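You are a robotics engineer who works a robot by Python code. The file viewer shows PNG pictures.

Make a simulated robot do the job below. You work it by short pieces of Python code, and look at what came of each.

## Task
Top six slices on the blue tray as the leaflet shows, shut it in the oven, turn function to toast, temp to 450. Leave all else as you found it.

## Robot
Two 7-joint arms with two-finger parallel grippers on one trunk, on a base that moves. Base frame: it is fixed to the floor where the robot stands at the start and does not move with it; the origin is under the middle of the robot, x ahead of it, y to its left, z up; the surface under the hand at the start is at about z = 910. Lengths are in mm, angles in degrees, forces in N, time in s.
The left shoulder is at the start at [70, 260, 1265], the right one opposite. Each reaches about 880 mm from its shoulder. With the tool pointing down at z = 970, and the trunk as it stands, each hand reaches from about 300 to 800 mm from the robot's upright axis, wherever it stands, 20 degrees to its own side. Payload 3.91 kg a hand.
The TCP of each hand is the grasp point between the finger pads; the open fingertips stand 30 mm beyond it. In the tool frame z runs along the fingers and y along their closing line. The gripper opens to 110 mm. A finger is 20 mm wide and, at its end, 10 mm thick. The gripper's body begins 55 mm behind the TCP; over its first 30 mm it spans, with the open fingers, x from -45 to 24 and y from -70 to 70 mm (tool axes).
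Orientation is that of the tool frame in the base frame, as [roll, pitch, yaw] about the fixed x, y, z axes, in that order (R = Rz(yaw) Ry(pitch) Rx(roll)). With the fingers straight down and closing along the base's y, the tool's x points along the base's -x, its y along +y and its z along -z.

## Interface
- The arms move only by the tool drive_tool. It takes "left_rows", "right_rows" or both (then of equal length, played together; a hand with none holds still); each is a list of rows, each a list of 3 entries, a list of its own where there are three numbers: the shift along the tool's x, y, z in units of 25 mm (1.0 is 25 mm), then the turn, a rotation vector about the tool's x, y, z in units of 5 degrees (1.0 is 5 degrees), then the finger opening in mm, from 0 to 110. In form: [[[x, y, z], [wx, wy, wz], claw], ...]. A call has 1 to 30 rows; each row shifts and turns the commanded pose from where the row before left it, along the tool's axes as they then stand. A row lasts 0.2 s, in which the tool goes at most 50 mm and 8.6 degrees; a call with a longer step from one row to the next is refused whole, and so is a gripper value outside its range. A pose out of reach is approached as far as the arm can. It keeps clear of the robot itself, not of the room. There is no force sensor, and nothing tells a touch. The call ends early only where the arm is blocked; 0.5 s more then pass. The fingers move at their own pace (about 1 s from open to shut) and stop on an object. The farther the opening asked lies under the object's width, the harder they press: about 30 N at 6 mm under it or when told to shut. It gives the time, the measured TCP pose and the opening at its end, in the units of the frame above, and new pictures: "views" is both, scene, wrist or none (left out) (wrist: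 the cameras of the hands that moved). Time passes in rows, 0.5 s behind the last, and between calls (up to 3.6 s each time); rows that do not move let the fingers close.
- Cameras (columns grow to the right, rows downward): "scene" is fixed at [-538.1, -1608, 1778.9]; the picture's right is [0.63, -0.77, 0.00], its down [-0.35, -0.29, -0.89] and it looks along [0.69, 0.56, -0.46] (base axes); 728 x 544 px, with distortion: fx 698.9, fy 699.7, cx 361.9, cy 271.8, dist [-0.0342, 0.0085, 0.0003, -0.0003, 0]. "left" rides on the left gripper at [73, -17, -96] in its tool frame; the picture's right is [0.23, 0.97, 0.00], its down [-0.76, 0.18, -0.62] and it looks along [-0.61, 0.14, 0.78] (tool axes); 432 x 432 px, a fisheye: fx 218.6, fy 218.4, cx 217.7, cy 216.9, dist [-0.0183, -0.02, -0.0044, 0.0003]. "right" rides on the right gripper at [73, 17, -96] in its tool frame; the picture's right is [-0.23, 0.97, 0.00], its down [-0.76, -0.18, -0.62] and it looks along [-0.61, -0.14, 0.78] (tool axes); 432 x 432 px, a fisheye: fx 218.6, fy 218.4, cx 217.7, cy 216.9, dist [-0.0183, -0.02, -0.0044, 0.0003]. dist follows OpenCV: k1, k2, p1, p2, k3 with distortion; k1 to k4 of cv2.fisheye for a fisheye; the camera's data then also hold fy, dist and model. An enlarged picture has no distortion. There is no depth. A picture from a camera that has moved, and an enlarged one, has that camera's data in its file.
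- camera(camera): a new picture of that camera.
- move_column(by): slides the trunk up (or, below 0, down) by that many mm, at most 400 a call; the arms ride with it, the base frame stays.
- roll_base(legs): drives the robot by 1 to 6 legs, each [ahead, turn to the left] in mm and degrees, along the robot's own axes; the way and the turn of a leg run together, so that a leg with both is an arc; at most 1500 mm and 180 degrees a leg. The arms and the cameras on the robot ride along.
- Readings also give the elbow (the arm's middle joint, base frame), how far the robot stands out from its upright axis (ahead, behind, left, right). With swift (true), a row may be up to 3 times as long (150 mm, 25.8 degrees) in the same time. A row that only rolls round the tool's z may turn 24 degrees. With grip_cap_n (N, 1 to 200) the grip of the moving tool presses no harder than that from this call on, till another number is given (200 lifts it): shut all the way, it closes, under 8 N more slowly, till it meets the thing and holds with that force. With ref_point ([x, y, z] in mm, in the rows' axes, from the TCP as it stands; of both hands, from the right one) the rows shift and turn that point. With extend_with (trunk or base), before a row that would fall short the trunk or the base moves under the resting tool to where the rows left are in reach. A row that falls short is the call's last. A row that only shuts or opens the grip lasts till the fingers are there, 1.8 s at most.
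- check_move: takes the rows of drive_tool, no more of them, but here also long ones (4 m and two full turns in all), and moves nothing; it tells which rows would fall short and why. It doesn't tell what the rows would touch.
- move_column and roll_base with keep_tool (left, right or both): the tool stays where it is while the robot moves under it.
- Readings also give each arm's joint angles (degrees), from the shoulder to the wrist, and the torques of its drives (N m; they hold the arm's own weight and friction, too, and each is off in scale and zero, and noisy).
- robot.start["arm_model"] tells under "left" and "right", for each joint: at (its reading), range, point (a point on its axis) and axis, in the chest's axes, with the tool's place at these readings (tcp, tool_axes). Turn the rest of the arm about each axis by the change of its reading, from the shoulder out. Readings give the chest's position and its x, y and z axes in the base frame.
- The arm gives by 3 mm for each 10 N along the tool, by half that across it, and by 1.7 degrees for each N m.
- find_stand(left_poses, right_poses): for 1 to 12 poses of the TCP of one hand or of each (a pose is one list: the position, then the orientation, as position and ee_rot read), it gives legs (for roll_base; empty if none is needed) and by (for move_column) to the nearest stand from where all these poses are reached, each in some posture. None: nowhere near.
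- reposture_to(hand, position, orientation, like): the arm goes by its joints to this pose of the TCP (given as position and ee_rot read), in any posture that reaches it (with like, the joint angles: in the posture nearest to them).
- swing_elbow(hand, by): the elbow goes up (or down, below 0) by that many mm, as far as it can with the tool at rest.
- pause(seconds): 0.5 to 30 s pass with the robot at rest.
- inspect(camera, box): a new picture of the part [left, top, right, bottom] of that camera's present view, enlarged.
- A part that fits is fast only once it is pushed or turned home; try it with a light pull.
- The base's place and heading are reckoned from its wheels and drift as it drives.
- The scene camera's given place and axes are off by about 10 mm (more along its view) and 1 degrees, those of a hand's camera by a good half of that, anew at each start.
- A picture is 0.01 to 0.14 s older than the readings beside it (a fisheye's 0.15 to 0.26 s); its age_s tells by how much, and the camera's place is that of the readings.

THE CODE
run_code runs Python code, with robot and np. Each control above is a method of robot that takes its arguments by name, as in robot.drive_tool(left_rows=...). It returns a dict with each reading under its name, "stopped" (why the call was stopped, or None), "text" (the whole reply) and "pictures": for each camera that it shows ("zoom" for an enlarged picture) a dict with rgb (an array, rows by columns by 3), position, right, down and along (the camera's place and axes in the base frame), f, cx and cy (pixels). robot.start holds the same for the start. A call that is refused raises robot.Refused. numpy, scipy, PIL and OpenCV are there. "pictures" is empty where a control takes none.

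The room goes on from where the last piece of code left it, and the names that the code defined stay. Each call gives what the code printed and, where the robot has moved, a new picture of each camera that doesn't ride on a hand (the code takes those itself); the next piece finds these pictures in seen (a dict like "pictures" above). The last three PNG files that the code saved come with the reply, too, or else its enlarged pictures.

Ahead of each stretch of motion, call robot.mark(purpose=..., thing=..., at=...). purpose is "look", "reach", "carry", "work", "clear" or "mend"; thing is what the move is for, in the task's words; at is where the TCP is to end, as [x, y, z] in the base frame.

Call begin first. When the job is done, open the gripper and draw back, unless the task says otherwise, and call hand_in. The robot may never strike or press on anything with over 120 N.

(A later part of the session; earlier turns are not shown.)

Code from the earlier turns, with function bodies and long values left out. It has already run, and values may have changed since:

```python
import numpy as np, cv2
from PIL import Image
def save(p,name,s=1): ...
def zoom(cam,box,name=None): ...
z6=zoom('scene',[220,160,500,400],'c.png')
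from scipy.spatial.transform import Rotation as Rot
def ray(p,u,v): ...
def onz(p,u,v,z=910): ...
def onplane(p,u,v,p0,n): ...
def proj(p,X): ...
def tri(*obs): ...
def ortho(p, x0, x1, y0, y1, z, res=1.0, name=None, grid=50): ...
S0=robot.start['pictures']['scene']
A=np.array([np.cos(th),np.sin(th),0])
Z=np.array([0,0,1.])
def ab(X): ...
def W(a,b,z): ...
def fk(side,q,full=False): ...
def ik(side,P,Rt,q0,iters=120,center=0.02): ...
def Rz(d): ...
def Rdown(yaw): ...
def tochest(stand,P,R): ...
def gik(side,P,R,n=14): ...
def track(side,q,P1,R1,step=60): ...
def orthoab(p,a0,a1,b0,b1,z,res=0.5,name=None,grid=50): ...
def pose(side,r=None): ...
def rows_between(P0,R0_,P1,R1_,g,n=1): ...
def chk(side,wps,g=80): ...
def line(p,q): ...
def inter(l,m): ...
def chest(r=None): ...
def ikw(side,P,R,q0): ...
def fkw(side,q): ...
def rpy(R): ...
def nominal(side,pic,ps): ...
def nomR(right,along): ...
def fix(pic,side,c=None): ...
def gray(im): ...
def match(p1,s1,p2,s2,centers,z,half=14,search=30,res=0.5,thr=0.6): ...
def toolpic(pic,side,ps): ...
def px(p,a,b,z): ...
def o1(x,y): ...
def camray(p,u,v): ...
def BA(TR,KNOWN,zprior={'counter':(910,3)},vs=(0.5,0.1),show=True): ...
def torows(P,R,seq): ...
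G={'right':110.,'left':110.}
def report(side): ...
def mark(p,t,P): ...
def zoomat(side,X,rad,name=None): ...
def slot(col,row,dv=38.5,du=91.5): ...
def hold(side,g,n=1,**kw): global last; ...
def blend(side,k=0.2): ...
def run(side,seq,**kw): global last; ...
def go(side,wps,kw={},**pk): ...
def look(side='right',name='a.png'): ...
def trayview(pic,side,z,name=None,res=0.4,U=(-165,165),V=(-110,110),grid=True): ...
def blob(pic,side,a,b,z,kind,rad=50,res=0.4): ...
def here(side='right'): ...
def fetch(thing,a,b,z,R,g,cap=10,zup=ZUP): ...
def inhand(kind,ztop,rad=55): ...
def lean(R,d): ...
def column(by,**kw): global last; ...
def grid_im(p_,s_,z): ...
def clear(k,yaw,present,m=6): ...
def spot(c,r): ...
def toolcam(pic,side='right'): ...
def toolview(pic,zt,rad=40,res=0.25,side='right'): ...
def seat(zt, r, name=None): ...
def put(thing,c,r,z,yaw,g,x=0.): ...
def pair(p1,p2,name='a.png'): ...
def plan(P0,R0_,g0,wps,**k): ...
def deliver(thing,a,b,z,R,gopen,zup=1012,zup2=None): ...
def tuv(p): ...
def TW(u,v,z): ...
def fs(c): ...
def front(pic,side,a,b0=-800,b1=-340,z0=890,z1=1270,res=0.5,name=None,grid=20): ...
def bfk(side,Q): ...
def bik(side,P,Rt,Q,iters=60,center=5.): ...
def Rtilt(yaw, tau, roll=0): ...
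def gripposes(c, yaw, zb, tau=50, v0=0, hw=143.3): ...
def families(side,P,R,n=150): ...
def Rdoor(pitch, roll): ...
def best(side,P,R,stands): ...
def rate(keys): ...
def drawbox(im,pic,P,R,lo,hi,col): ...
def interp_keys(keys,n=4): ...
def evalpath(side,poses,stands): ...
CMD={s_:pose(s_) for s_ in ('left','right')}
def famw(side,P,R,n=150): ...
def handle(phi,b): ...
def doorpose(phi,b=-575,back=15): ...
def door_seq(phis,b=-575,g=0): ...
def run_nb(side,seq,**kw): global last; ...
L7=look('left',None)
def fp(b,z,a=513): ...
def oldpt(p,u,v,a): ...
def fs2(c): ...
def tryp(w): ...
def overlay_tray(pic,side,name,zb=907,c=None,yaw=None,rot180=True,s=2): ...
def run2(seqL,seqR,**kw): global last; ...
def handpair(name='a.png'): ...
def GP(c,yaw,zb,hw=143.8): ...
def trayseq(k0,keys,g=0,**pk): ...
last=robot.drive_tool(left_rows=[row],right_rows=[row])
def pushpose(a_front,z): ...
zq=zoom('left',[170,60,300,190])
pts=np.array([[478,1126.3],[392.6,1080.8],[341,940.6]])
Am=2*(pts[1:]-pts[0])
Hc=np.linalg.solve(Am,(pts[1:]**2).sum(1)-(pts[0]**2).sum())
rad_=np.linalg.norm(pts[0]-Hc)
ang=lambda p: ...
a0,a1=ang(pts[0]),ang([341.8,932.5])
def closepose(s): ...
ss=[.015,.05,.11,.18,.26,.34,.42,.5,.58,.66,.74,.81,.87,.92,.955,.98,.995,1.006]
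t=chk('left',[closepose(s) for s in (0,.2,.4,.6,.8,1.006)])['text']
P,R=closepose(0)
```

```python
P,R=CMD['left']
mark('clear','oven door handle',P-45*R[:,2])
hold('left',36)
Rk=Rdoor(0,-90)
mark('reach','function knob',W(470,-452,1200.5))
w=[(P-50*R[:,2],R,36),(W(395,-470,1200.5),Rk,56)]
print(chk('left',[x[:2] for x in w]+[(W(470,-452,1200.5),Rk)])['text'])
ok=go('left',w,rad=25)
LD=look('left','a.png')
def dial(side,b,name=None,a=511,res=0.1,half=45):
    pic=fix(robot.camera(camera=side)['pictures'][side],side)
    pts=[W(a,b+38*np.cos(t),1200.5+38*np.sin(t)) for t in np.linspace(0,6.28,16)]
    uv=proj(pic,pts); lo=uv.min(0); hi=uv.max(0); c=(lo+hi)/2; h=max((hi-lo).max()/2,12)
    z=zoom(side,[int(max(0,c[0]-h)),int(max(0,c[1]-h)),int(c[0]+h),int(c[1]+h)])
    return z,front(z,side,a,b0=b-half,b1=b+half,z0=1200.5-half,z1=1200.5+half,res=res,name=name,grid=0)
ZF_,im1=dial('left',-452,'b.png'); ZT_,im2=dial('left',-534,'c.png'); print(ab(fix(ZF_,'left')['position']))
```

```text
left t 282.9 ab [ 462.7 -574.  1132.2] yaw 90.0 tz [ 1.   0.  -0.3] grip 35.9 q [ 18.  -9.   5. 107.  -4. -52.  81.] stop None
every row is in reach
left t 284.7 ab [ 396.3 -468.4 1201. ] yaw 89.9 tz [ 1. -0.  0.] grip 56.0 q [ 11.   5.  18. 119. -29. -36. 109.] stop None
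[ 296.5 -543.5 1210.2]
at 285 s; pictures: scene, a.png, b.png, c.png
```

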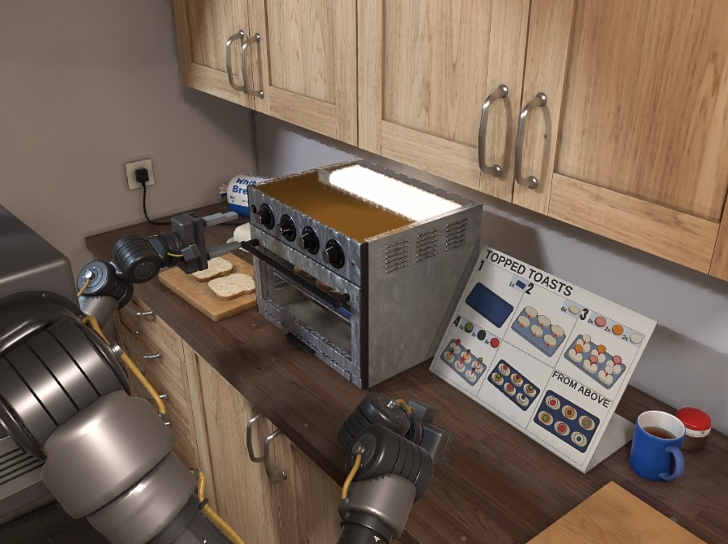

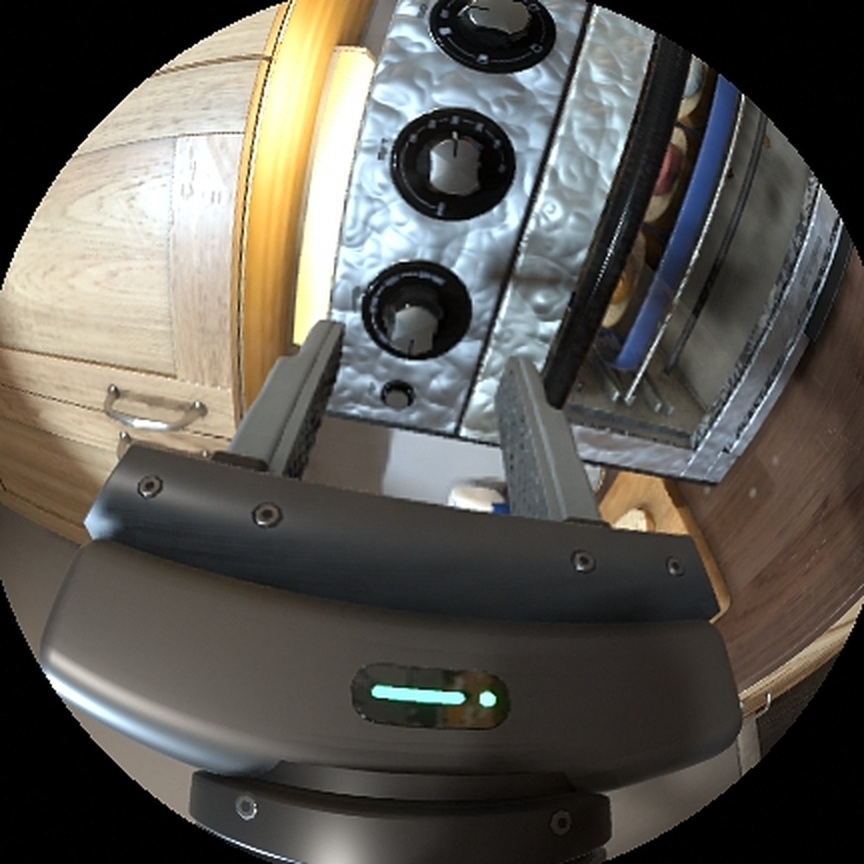

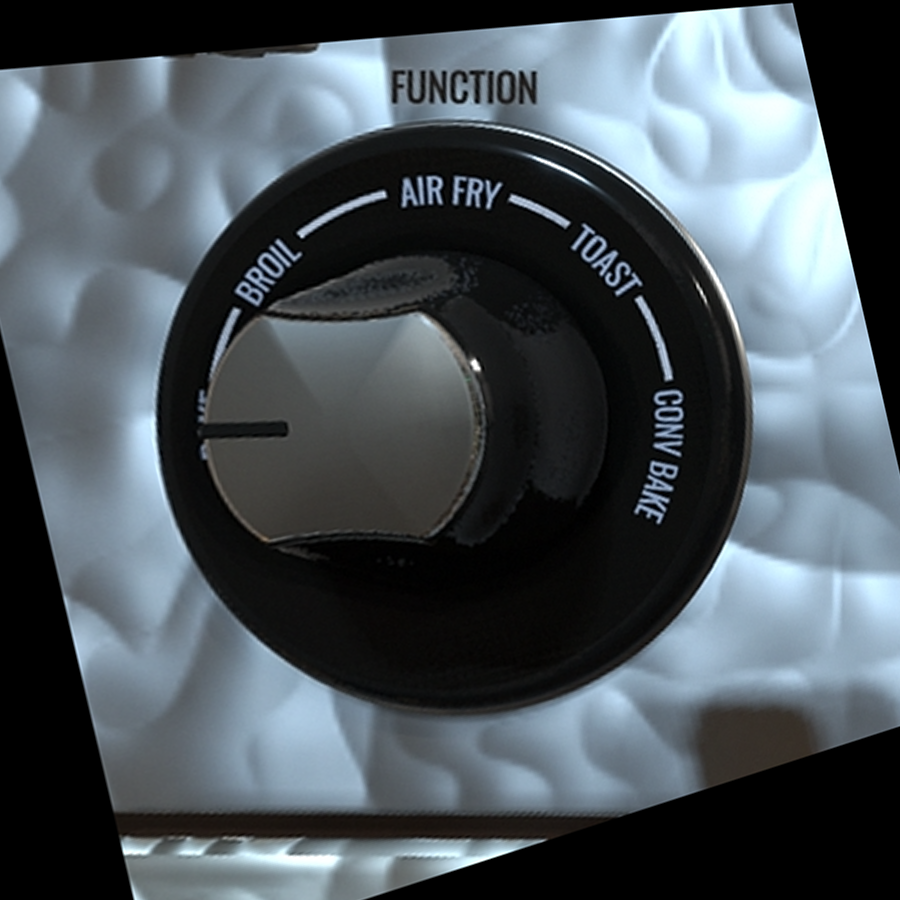

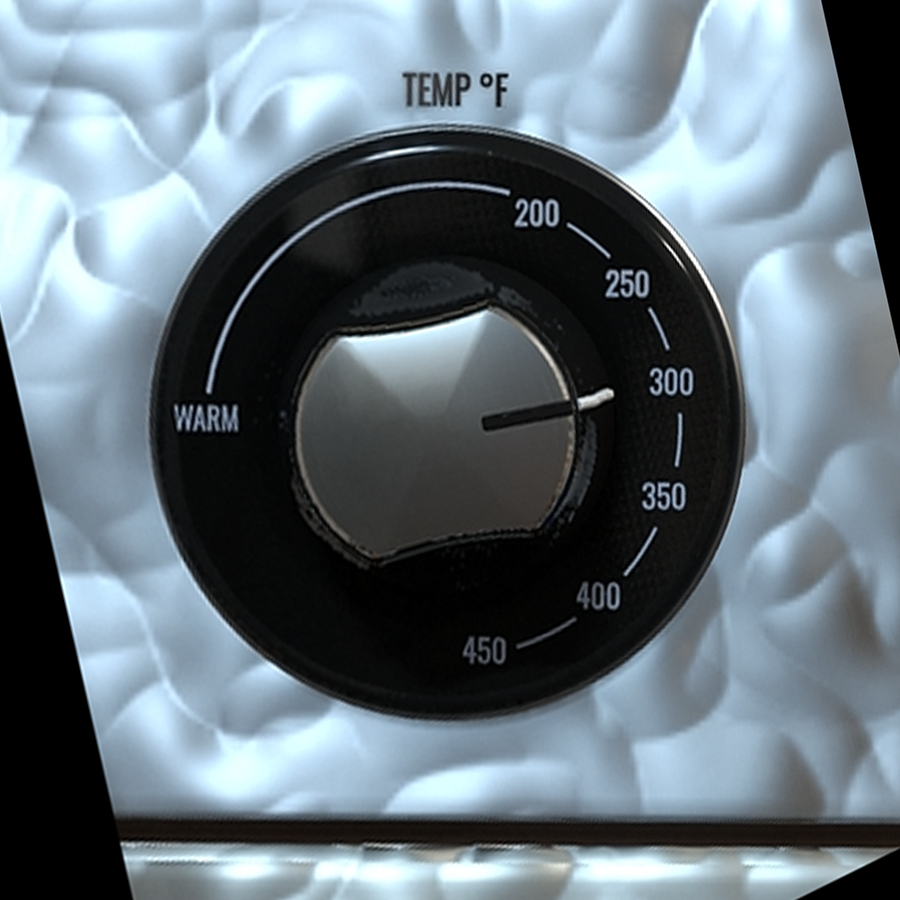

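```python
PF=W(469,-452.3,1202)
def rollpose(P,d,R=Rk): return (P,R@Rz(d))
print(chk('left',[(PF,Rk),rollpose(PF,70),rollpose(PF,137)])['text'])
ok=go('left',[(PF,Rk,40)],vmax=25,vend=3)
look('left','a.png')
def knobview(zt,name=None,res=0.1,rad=35,side='left'):
    pic=zoom('left',[150,110,280,240]); im=np.ascontiguousarray(toolview(pic,zt,rad=rad,res=res,side=side))
    c=int(rad/res); cv2.drawMarker(im,(c,c),(0,255,255),cv2.MARKER_CROSS,30,1); cv2.circle(im,(c,c),int(12.2/res),(0,255,0),1)
    if name: Image.fromarray(im).save(name)
    return pic
ZK=knobview(18.5,'b.png')
ZF2_,_=dial('left',-452,'c.png'); print(ab(fix(ZF2_,'left')['position']))
```

```text
every row is in reach
left t 286.0 ab [ 468.4 -452.3 1201.9] yaw 89.8 tz [ 1. -0.  0.] grip 39.8 q [ 21.   6.  16. 104. -26. -33. 104.] stop None
[ 370.1 -526.2 1210.7]
at 286 s; pictures: scene, a.png, b.png, c.png
```

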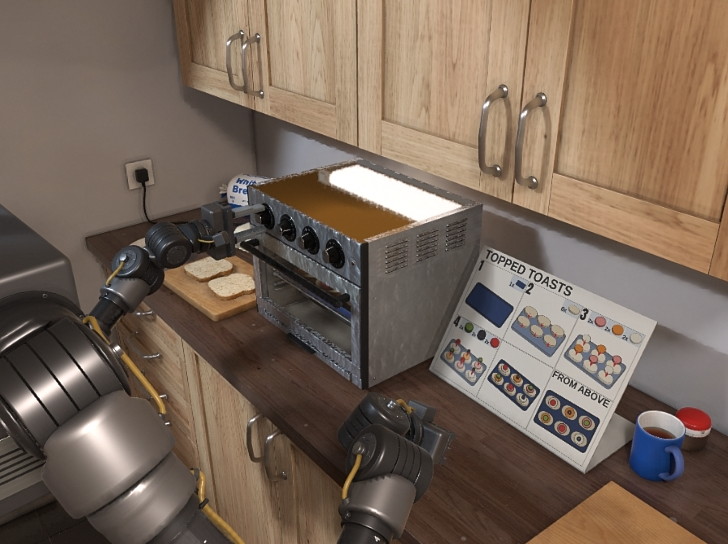

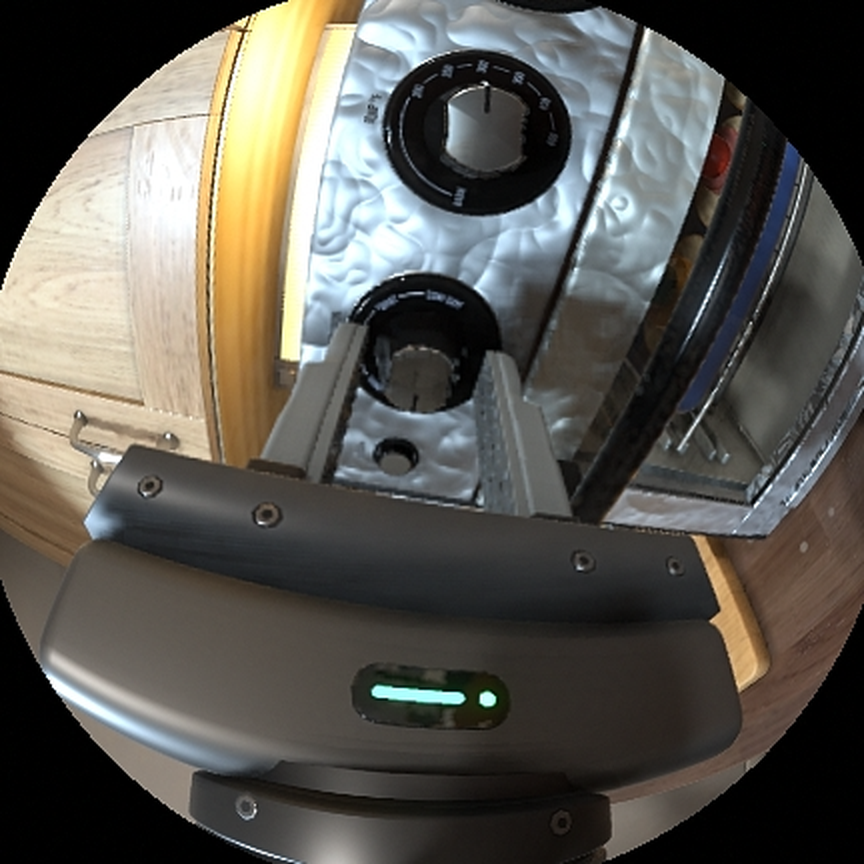

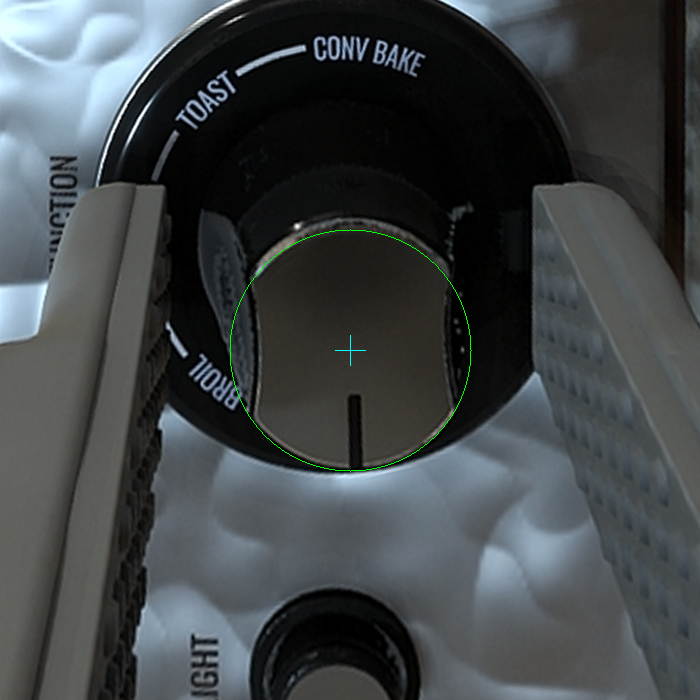

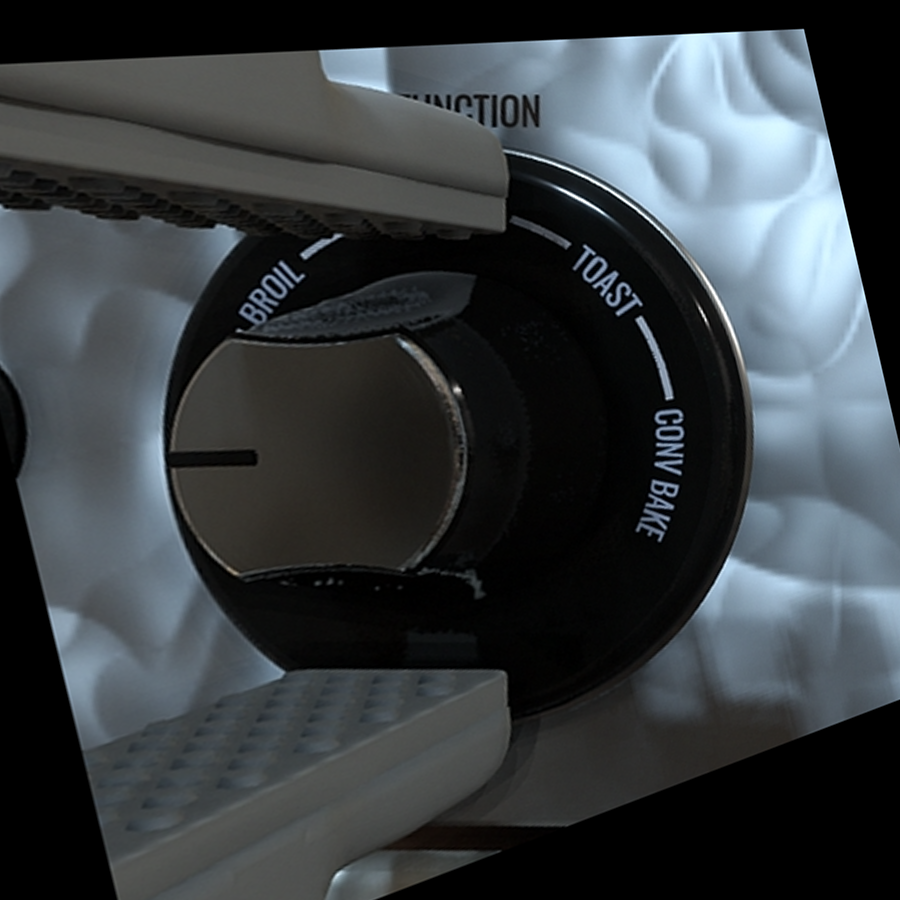

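```python
def roll_rows(side,steps,g):
    global last
    last=robot.drive_tool(**{side+'_rows':[[[0,0,0],[0,0,s/5],float(g)] for s in steps]})
    P,R=CMD[side]; CMD[side]=(P,R@Rz(sum(steps))); G[side]=g; report(side)
    print('dev',ab(pose(side)[0]-P),'rot',np.degrees(Rot.from_matrix(CMD[side][1].T@pose(side)[1]).as_rotvec()),'torq',last[side+'_joint torques'])
    return not last['stopped']
hold('left',0,grip_cap_n=22)
knobview(18.5,'a.png')
mark('work','function knob',PF)
if 17<last['left_grip_width']<35:
    ok=roll_rows('left',[3,7,11,13,14,14,14,14,14,13,10,6,3],0)
    knobview(18.5,'b.png'); ZF3_,_=dial('left',-452,'c.png')
```

```text
left t 287.0 ab [ 469.2 -453.1 1202.9] yaw 89.9 tz [ 1. -0.  0.] grip 26.9 q [ 21.   6.  16. 104. -26. -33. 104.] stop None
left t 290.0 ab [ 467.7 -450.4 1202.4] yaw -89.9 tz [1. 0. 0.] grip 26.8 q [ 20.  30. -14. 105.  -0. -30. -14.] stop None
dev [-1.2  1.9  0.4] rot [-0.1  0.1  0.2] torq [15.56, 7.59, 5.09, 9.35, 0.6, 1.04, 0.01]
at 290 s; pictures: scene, a.png, b.png, c.png
```

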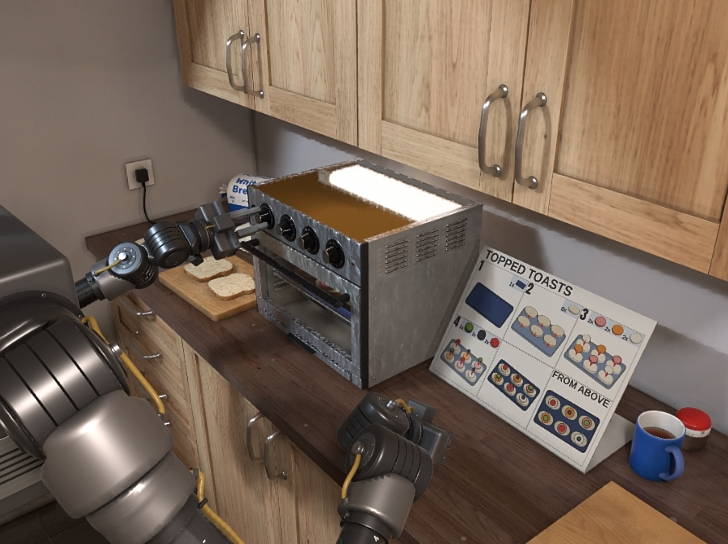

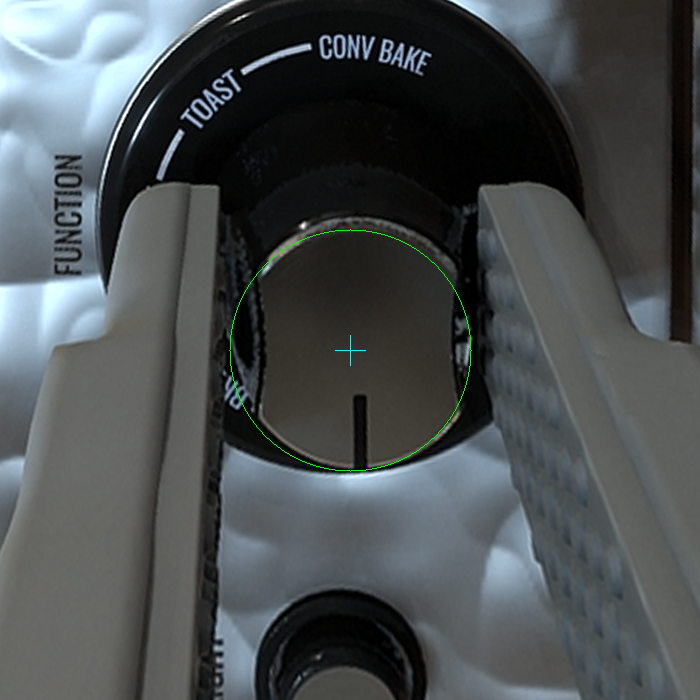

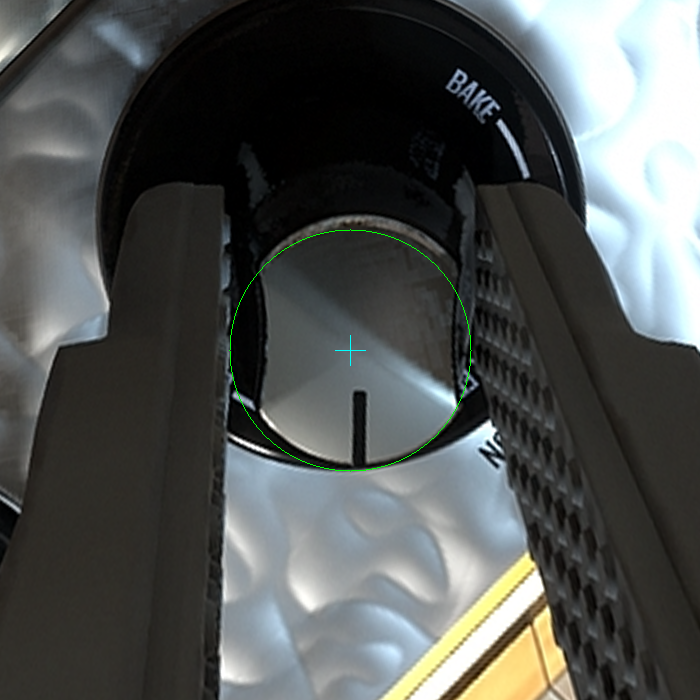

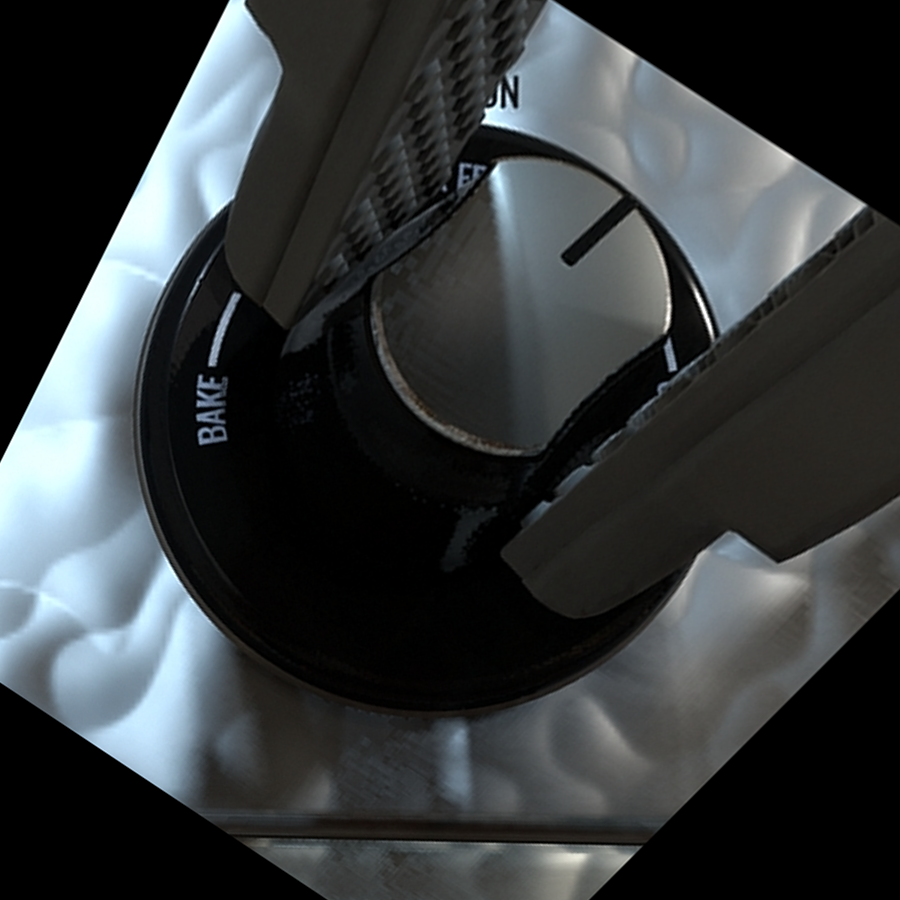

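```python
P,R=CMD['left']
PT=W(469,-534.2,1202); RT=Rdoor(0,78.7)
w=[(P-38*A,R,44),(PT-38*A,RT,44),(PT,RT,44)]
t=chk('left',[x[:2] for x in w]+[rollpose(PT,46,RT),rollpose(PT,93,RT),(PT-90*A,RT@Rz(93))])['text']; print(t)
if 'every' in t:
    mark('clear','function knob',P-38*A)
    hold('left',44)
    mark('reach','temp knob',PT)
    ok=go('left',w,vmax=28,rad=14,vend=3)
    ZF4_,_=dial('left',-452,'a.png'); knobview(18.5,'b.png'); zoom('scene',[245,195,305,245],'c.png')
```

```text
every row is in reach
left t 290.7 ab [ 469.3 -453.5 1201.3] yaw -89.9 tz [1. 0. 0.] grip 44.0 q [ 21.  30. -14. 105.  -0. -30. -14.] stop None
left t 293.0 ab [ 468.  -534.4 1201.6] yaw -90.0 tz [1. 0. 0.] grip 44.0 q [ 23.  23. -25. 108.  14. -36. -57.] stop None
at 293 s; pictures: scene, a.png, b.png, c.png
```

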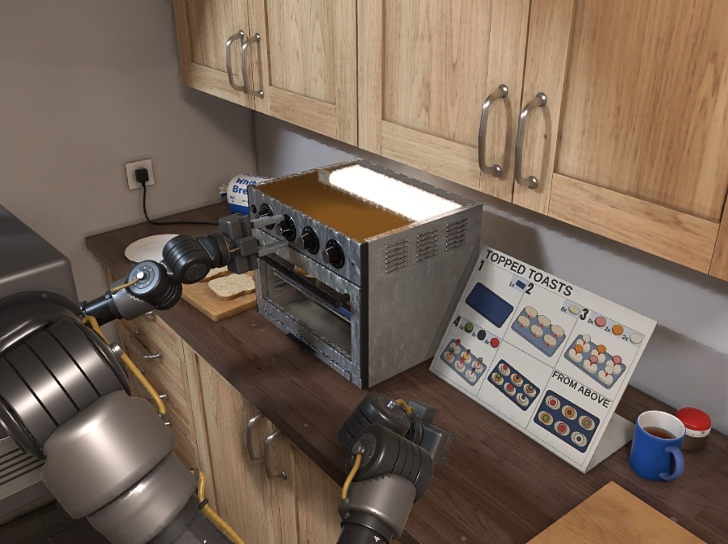

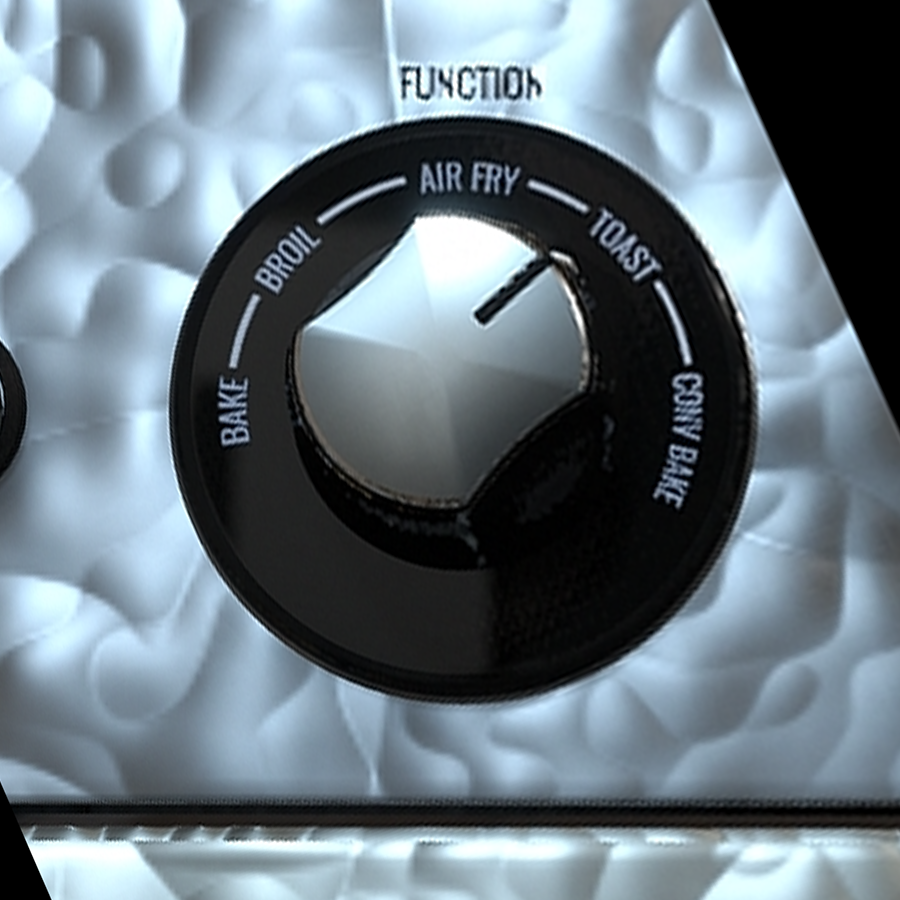

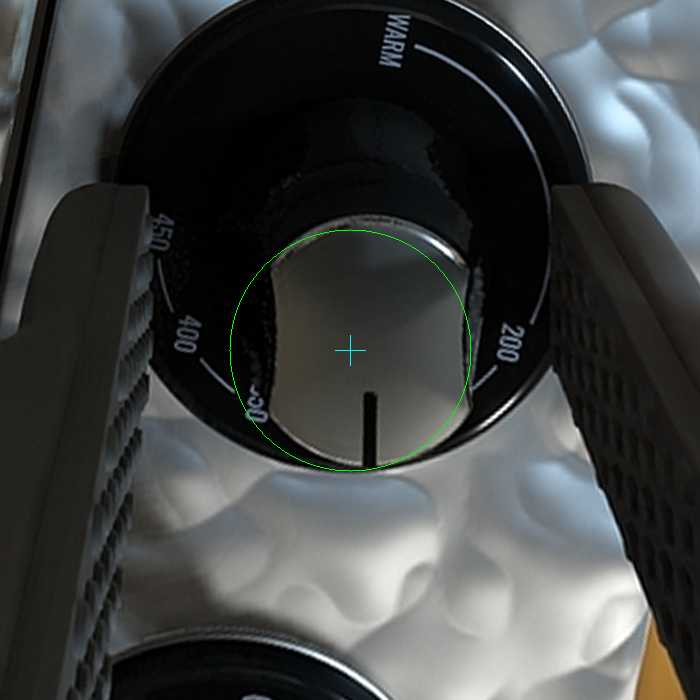

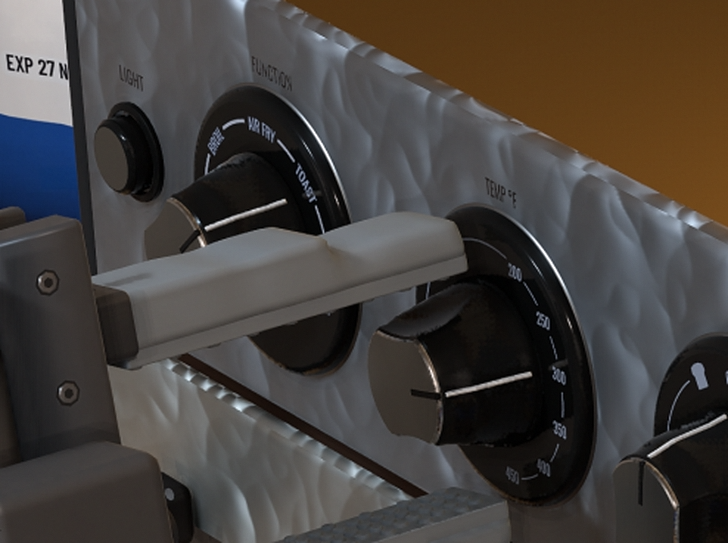

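```python
P,R=CMD['left']; P=P+R@np.array([0.3,1.0,0])
run_nb('left',[(P,R,0)],grip_cap_n=22)
hold('left',0)
knobview(18.5,'a.png')
mark('work','temp knob',P)
if 17<last['left_grip_width']<35:
    ok=roll_rows('left',[3,7,11,13,14,14,13,9,5,2.3],0)
    knobview(18.5,'b.png'); zoom('scene',[258,200,318,250],'c.png')
```

```text
left t 294.1 ab [ 468.  -534.1 1203. ] yaw -90.0 tz [1. 0. 0.] grip 27.1 q [ 23.  23. -24. 108.  13. -36. -57.] stop None
dev [-0.8 -0.3  0.2] torq [15.27, 4.8, 4.75, 9.46, 0.77, 0.88, -0.14]
left t 294.6 ab [ 468.  -534.1 1203. ] yaw -90.0 tz [1. 0. 0.] grip 27.1 q [ 23.  23. -24. 108.  13. -36. -57.] stop None
left t 296.9 ab [ 467.5 -534.3 1203.4] yaw -90.5 tz [ 1. -0. -0.] grip 26.8 q [  31.   35.  -45.  108.   26.  -39. -137.] stop None
dev [-1.3 -0.5  0.6] rot [-0.2 -0.1  0.1] torq [17.23, 7.49, 7.74, 6.52, 1.27, 0.7, -0.09]
at 297 s; pictures: scene, a.png, b.png, c.png
```

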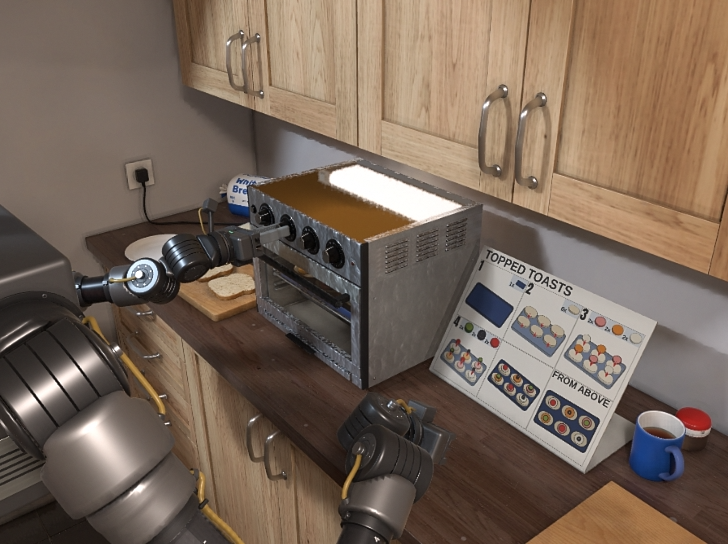

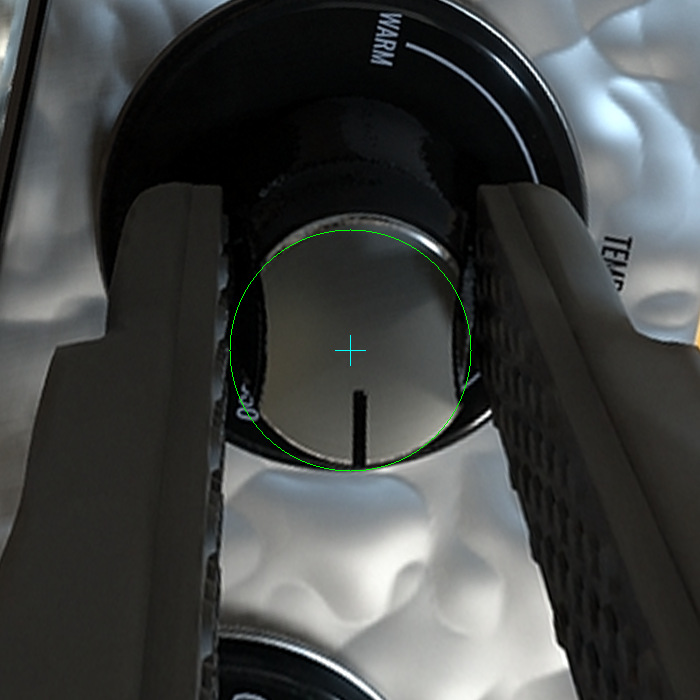

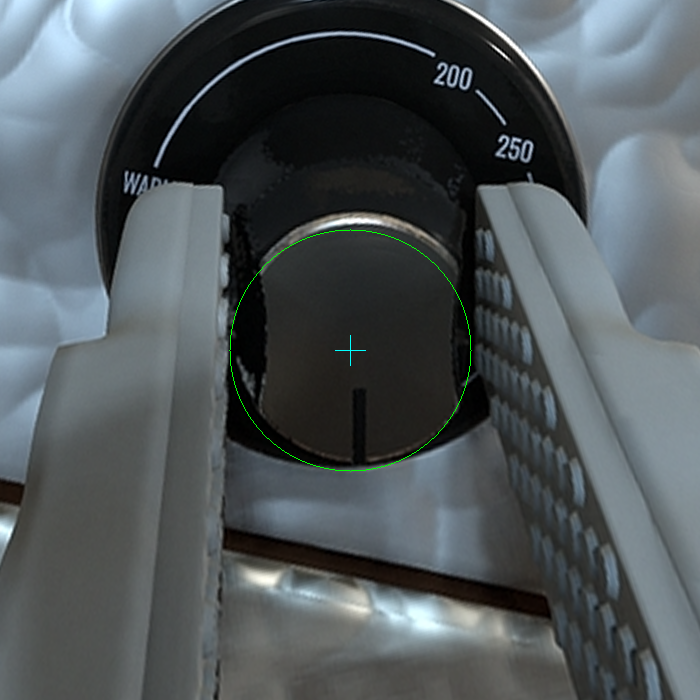

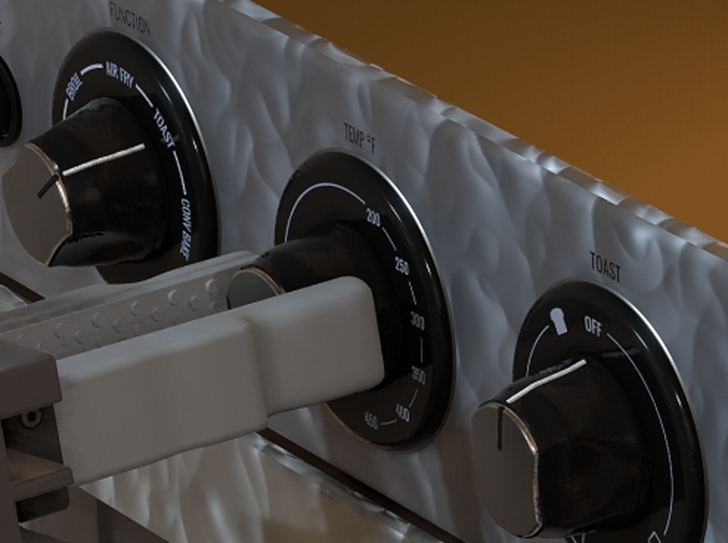

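```python
P,R=CMD['left']
Pe=W(335,-534,1150)
print(chk('left',[(P-50*A,R),(Pe,R)])['text'])
mark('clear','temp knob',Pe)
hold('left',50)
ok=go('left',[(P-55*A,R,50),(Pe,R,90)],rad=25)
ZT5,_=dial('left',-534,'a.png'); ZF5,_=dial('left',-452,'b.png')
LE=look('left',None); Image.fromarray(LE['rgb'].astype(np.uint8)).resize((864,864),Image.LANCZOS).save('c.png')
```

```text
every row is in reach
left t 297.6 ab [ 469.2 -533.4 1203.1] yaw -90.5 tz [ 1. -0. -0.] grip 50.1 q [  32.   35.  -45.  107.   26.  -38. -137.] stop None
left t 299.3 ab [ 337.  -533.3 1151.2] yaw -91.0 tz [ 1. -0. -0.] grip 90.1 q [  11.   40.  -46.  125.   44.  -33. -153.] stop None
at 299 s; pictures: scene, a.png, b.png, c.png
```

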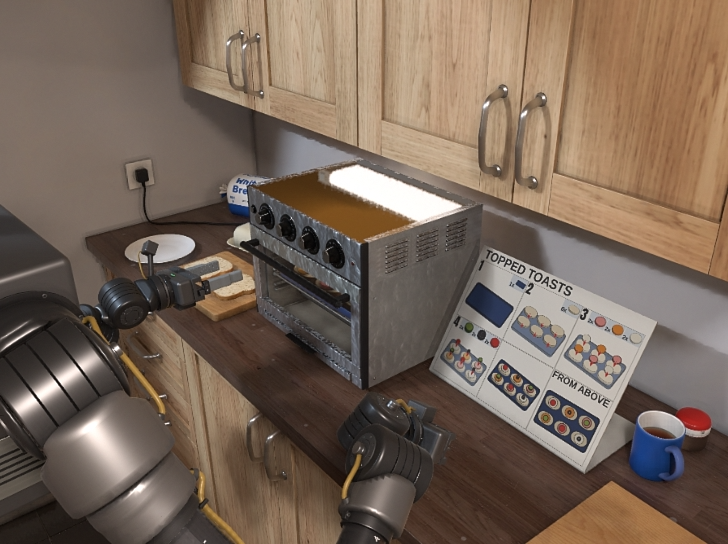

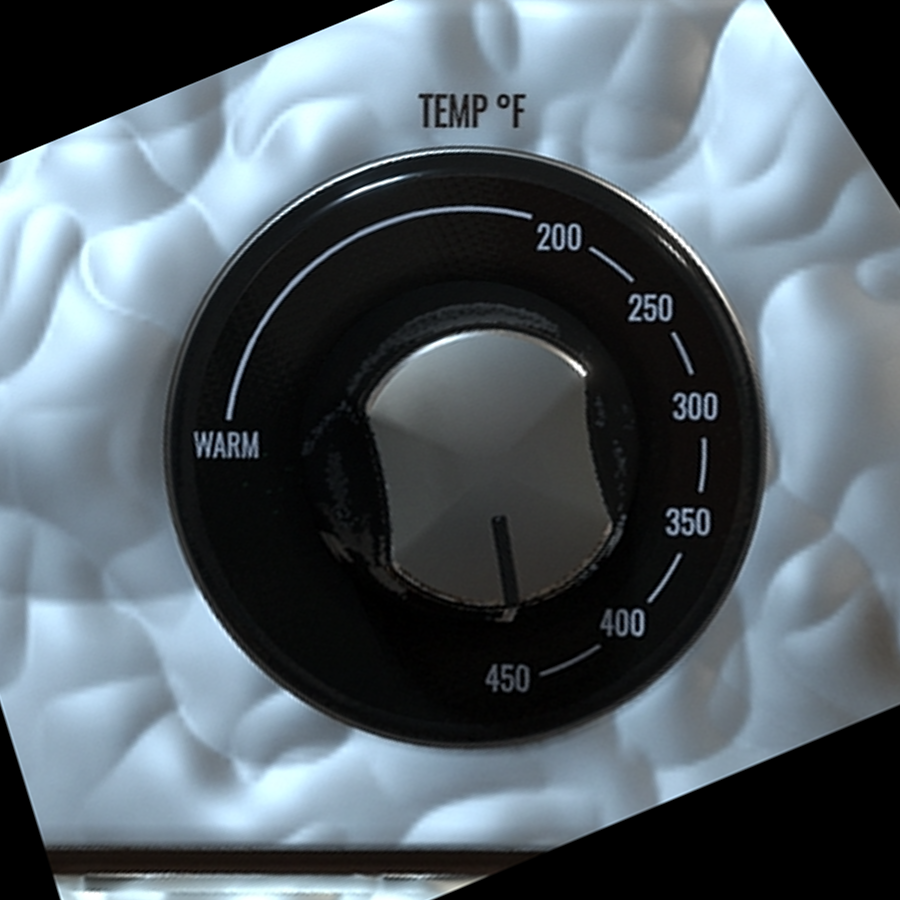

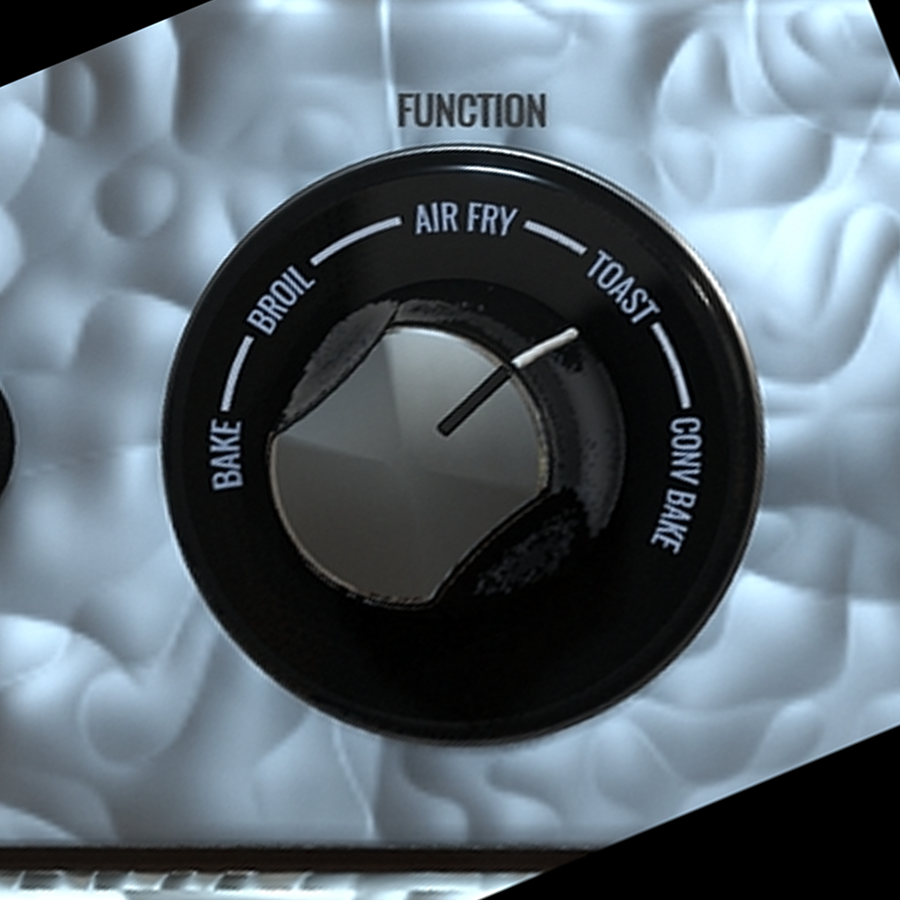

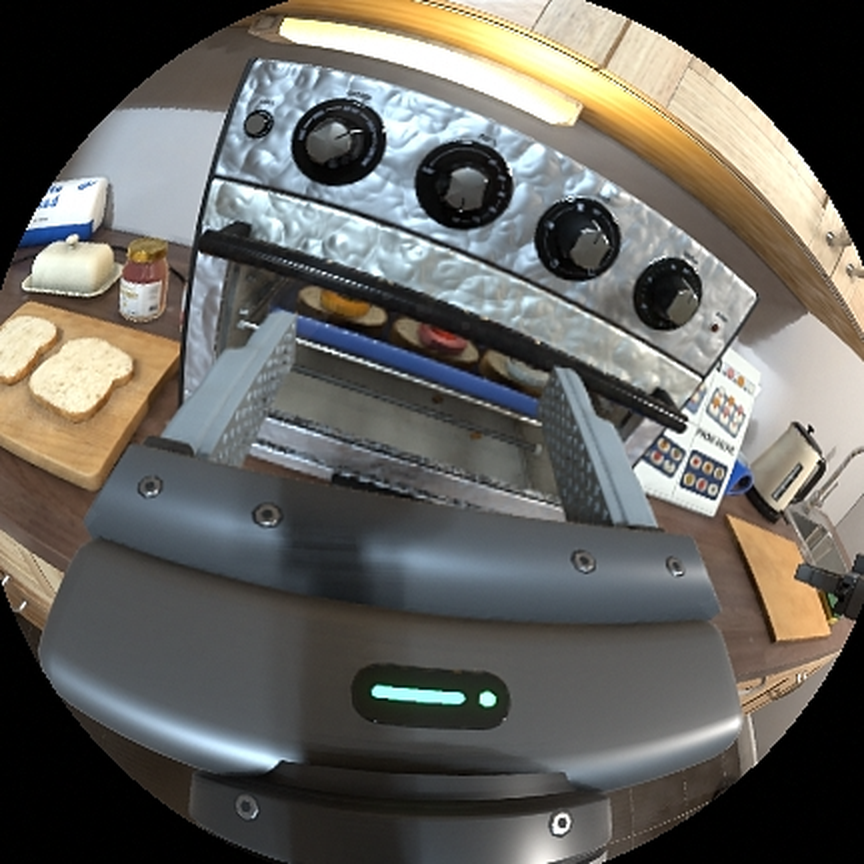

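```python
mark('clear','blue tray',CMD['right'][0])
hold('right',90)
z6b=zoom('scene',[220,160,500,400])
Image.fromarray(np.hstack([z6['rgb'][:,60:480],z6b['rgb'][:,60:480]]).astype(np.uint8)).resize((1260,815),Image.LANCZOS).save('a.png')
S9=robot.camera(camera='scene')['pictures']['scene']
d=np.abs(cv2.GaussianBlur(S9['rgb'].astype(np.float32),(0,0),1)-cv2.GaussianBlur(S0['rgb'].astype(np.float32),(0,0),1)).max(2)
Image.fromarray(np.clip(d*4,0,255).astype(np.uint8)).save('b.png')
zoom('left',[120,120,300,230],'c.png');
```

```text
right t 300.5 ab [  400.8 -1089.9  1071.6] yaw 12.0 tz [ 0.8  0.2 -0.6] grip 89.7 q [ 16.  35. -14. 117. -45. -58.  70.] stop None
at 301 s; pictures: scene, a.png, b.png, c.png
```

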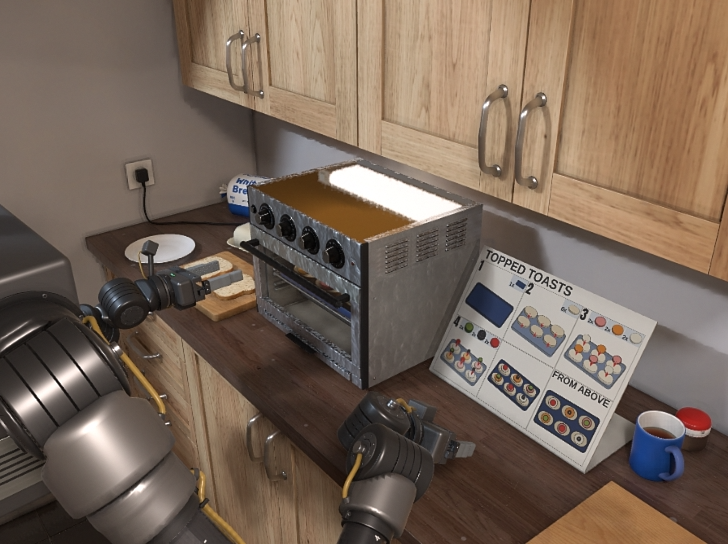

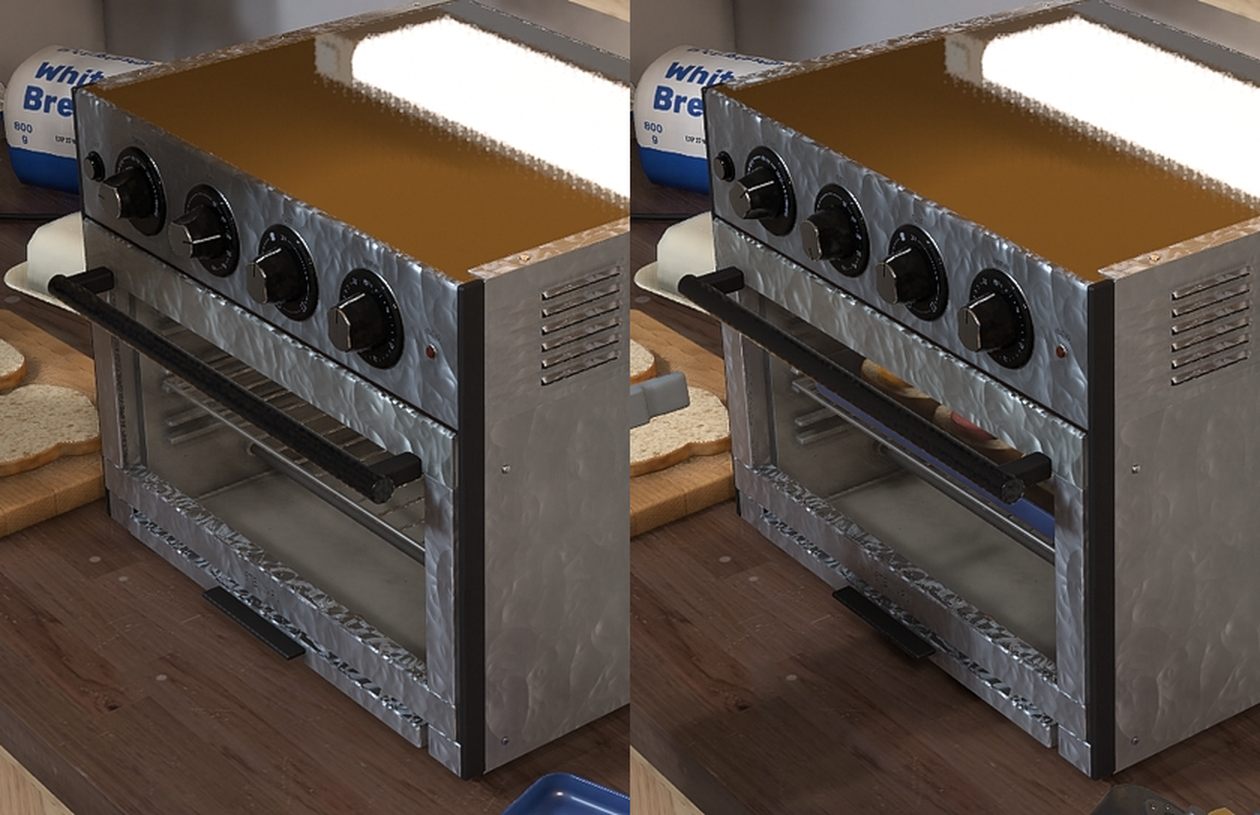

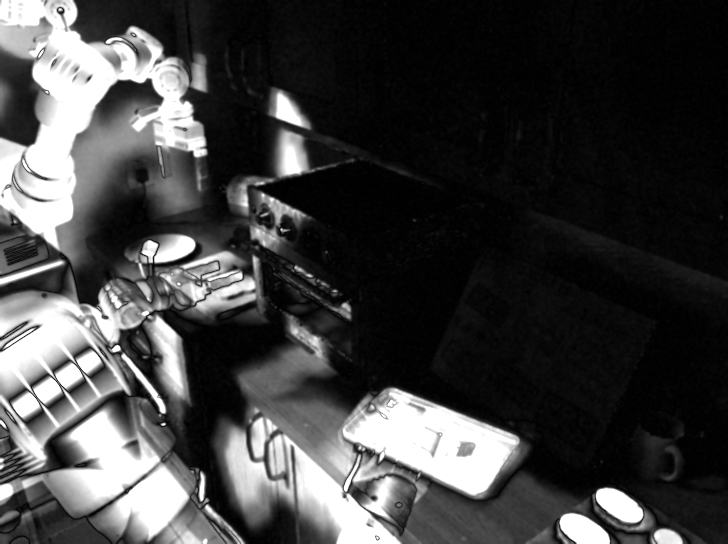

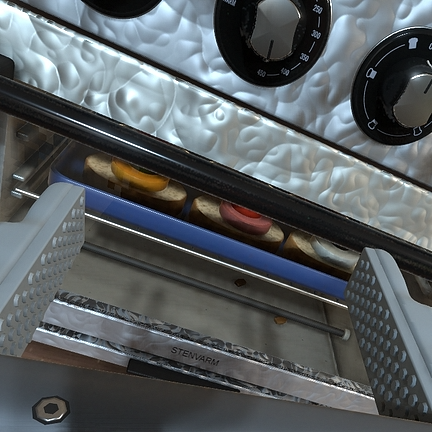

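Request:
hand_in()

```text
Handed in.
```

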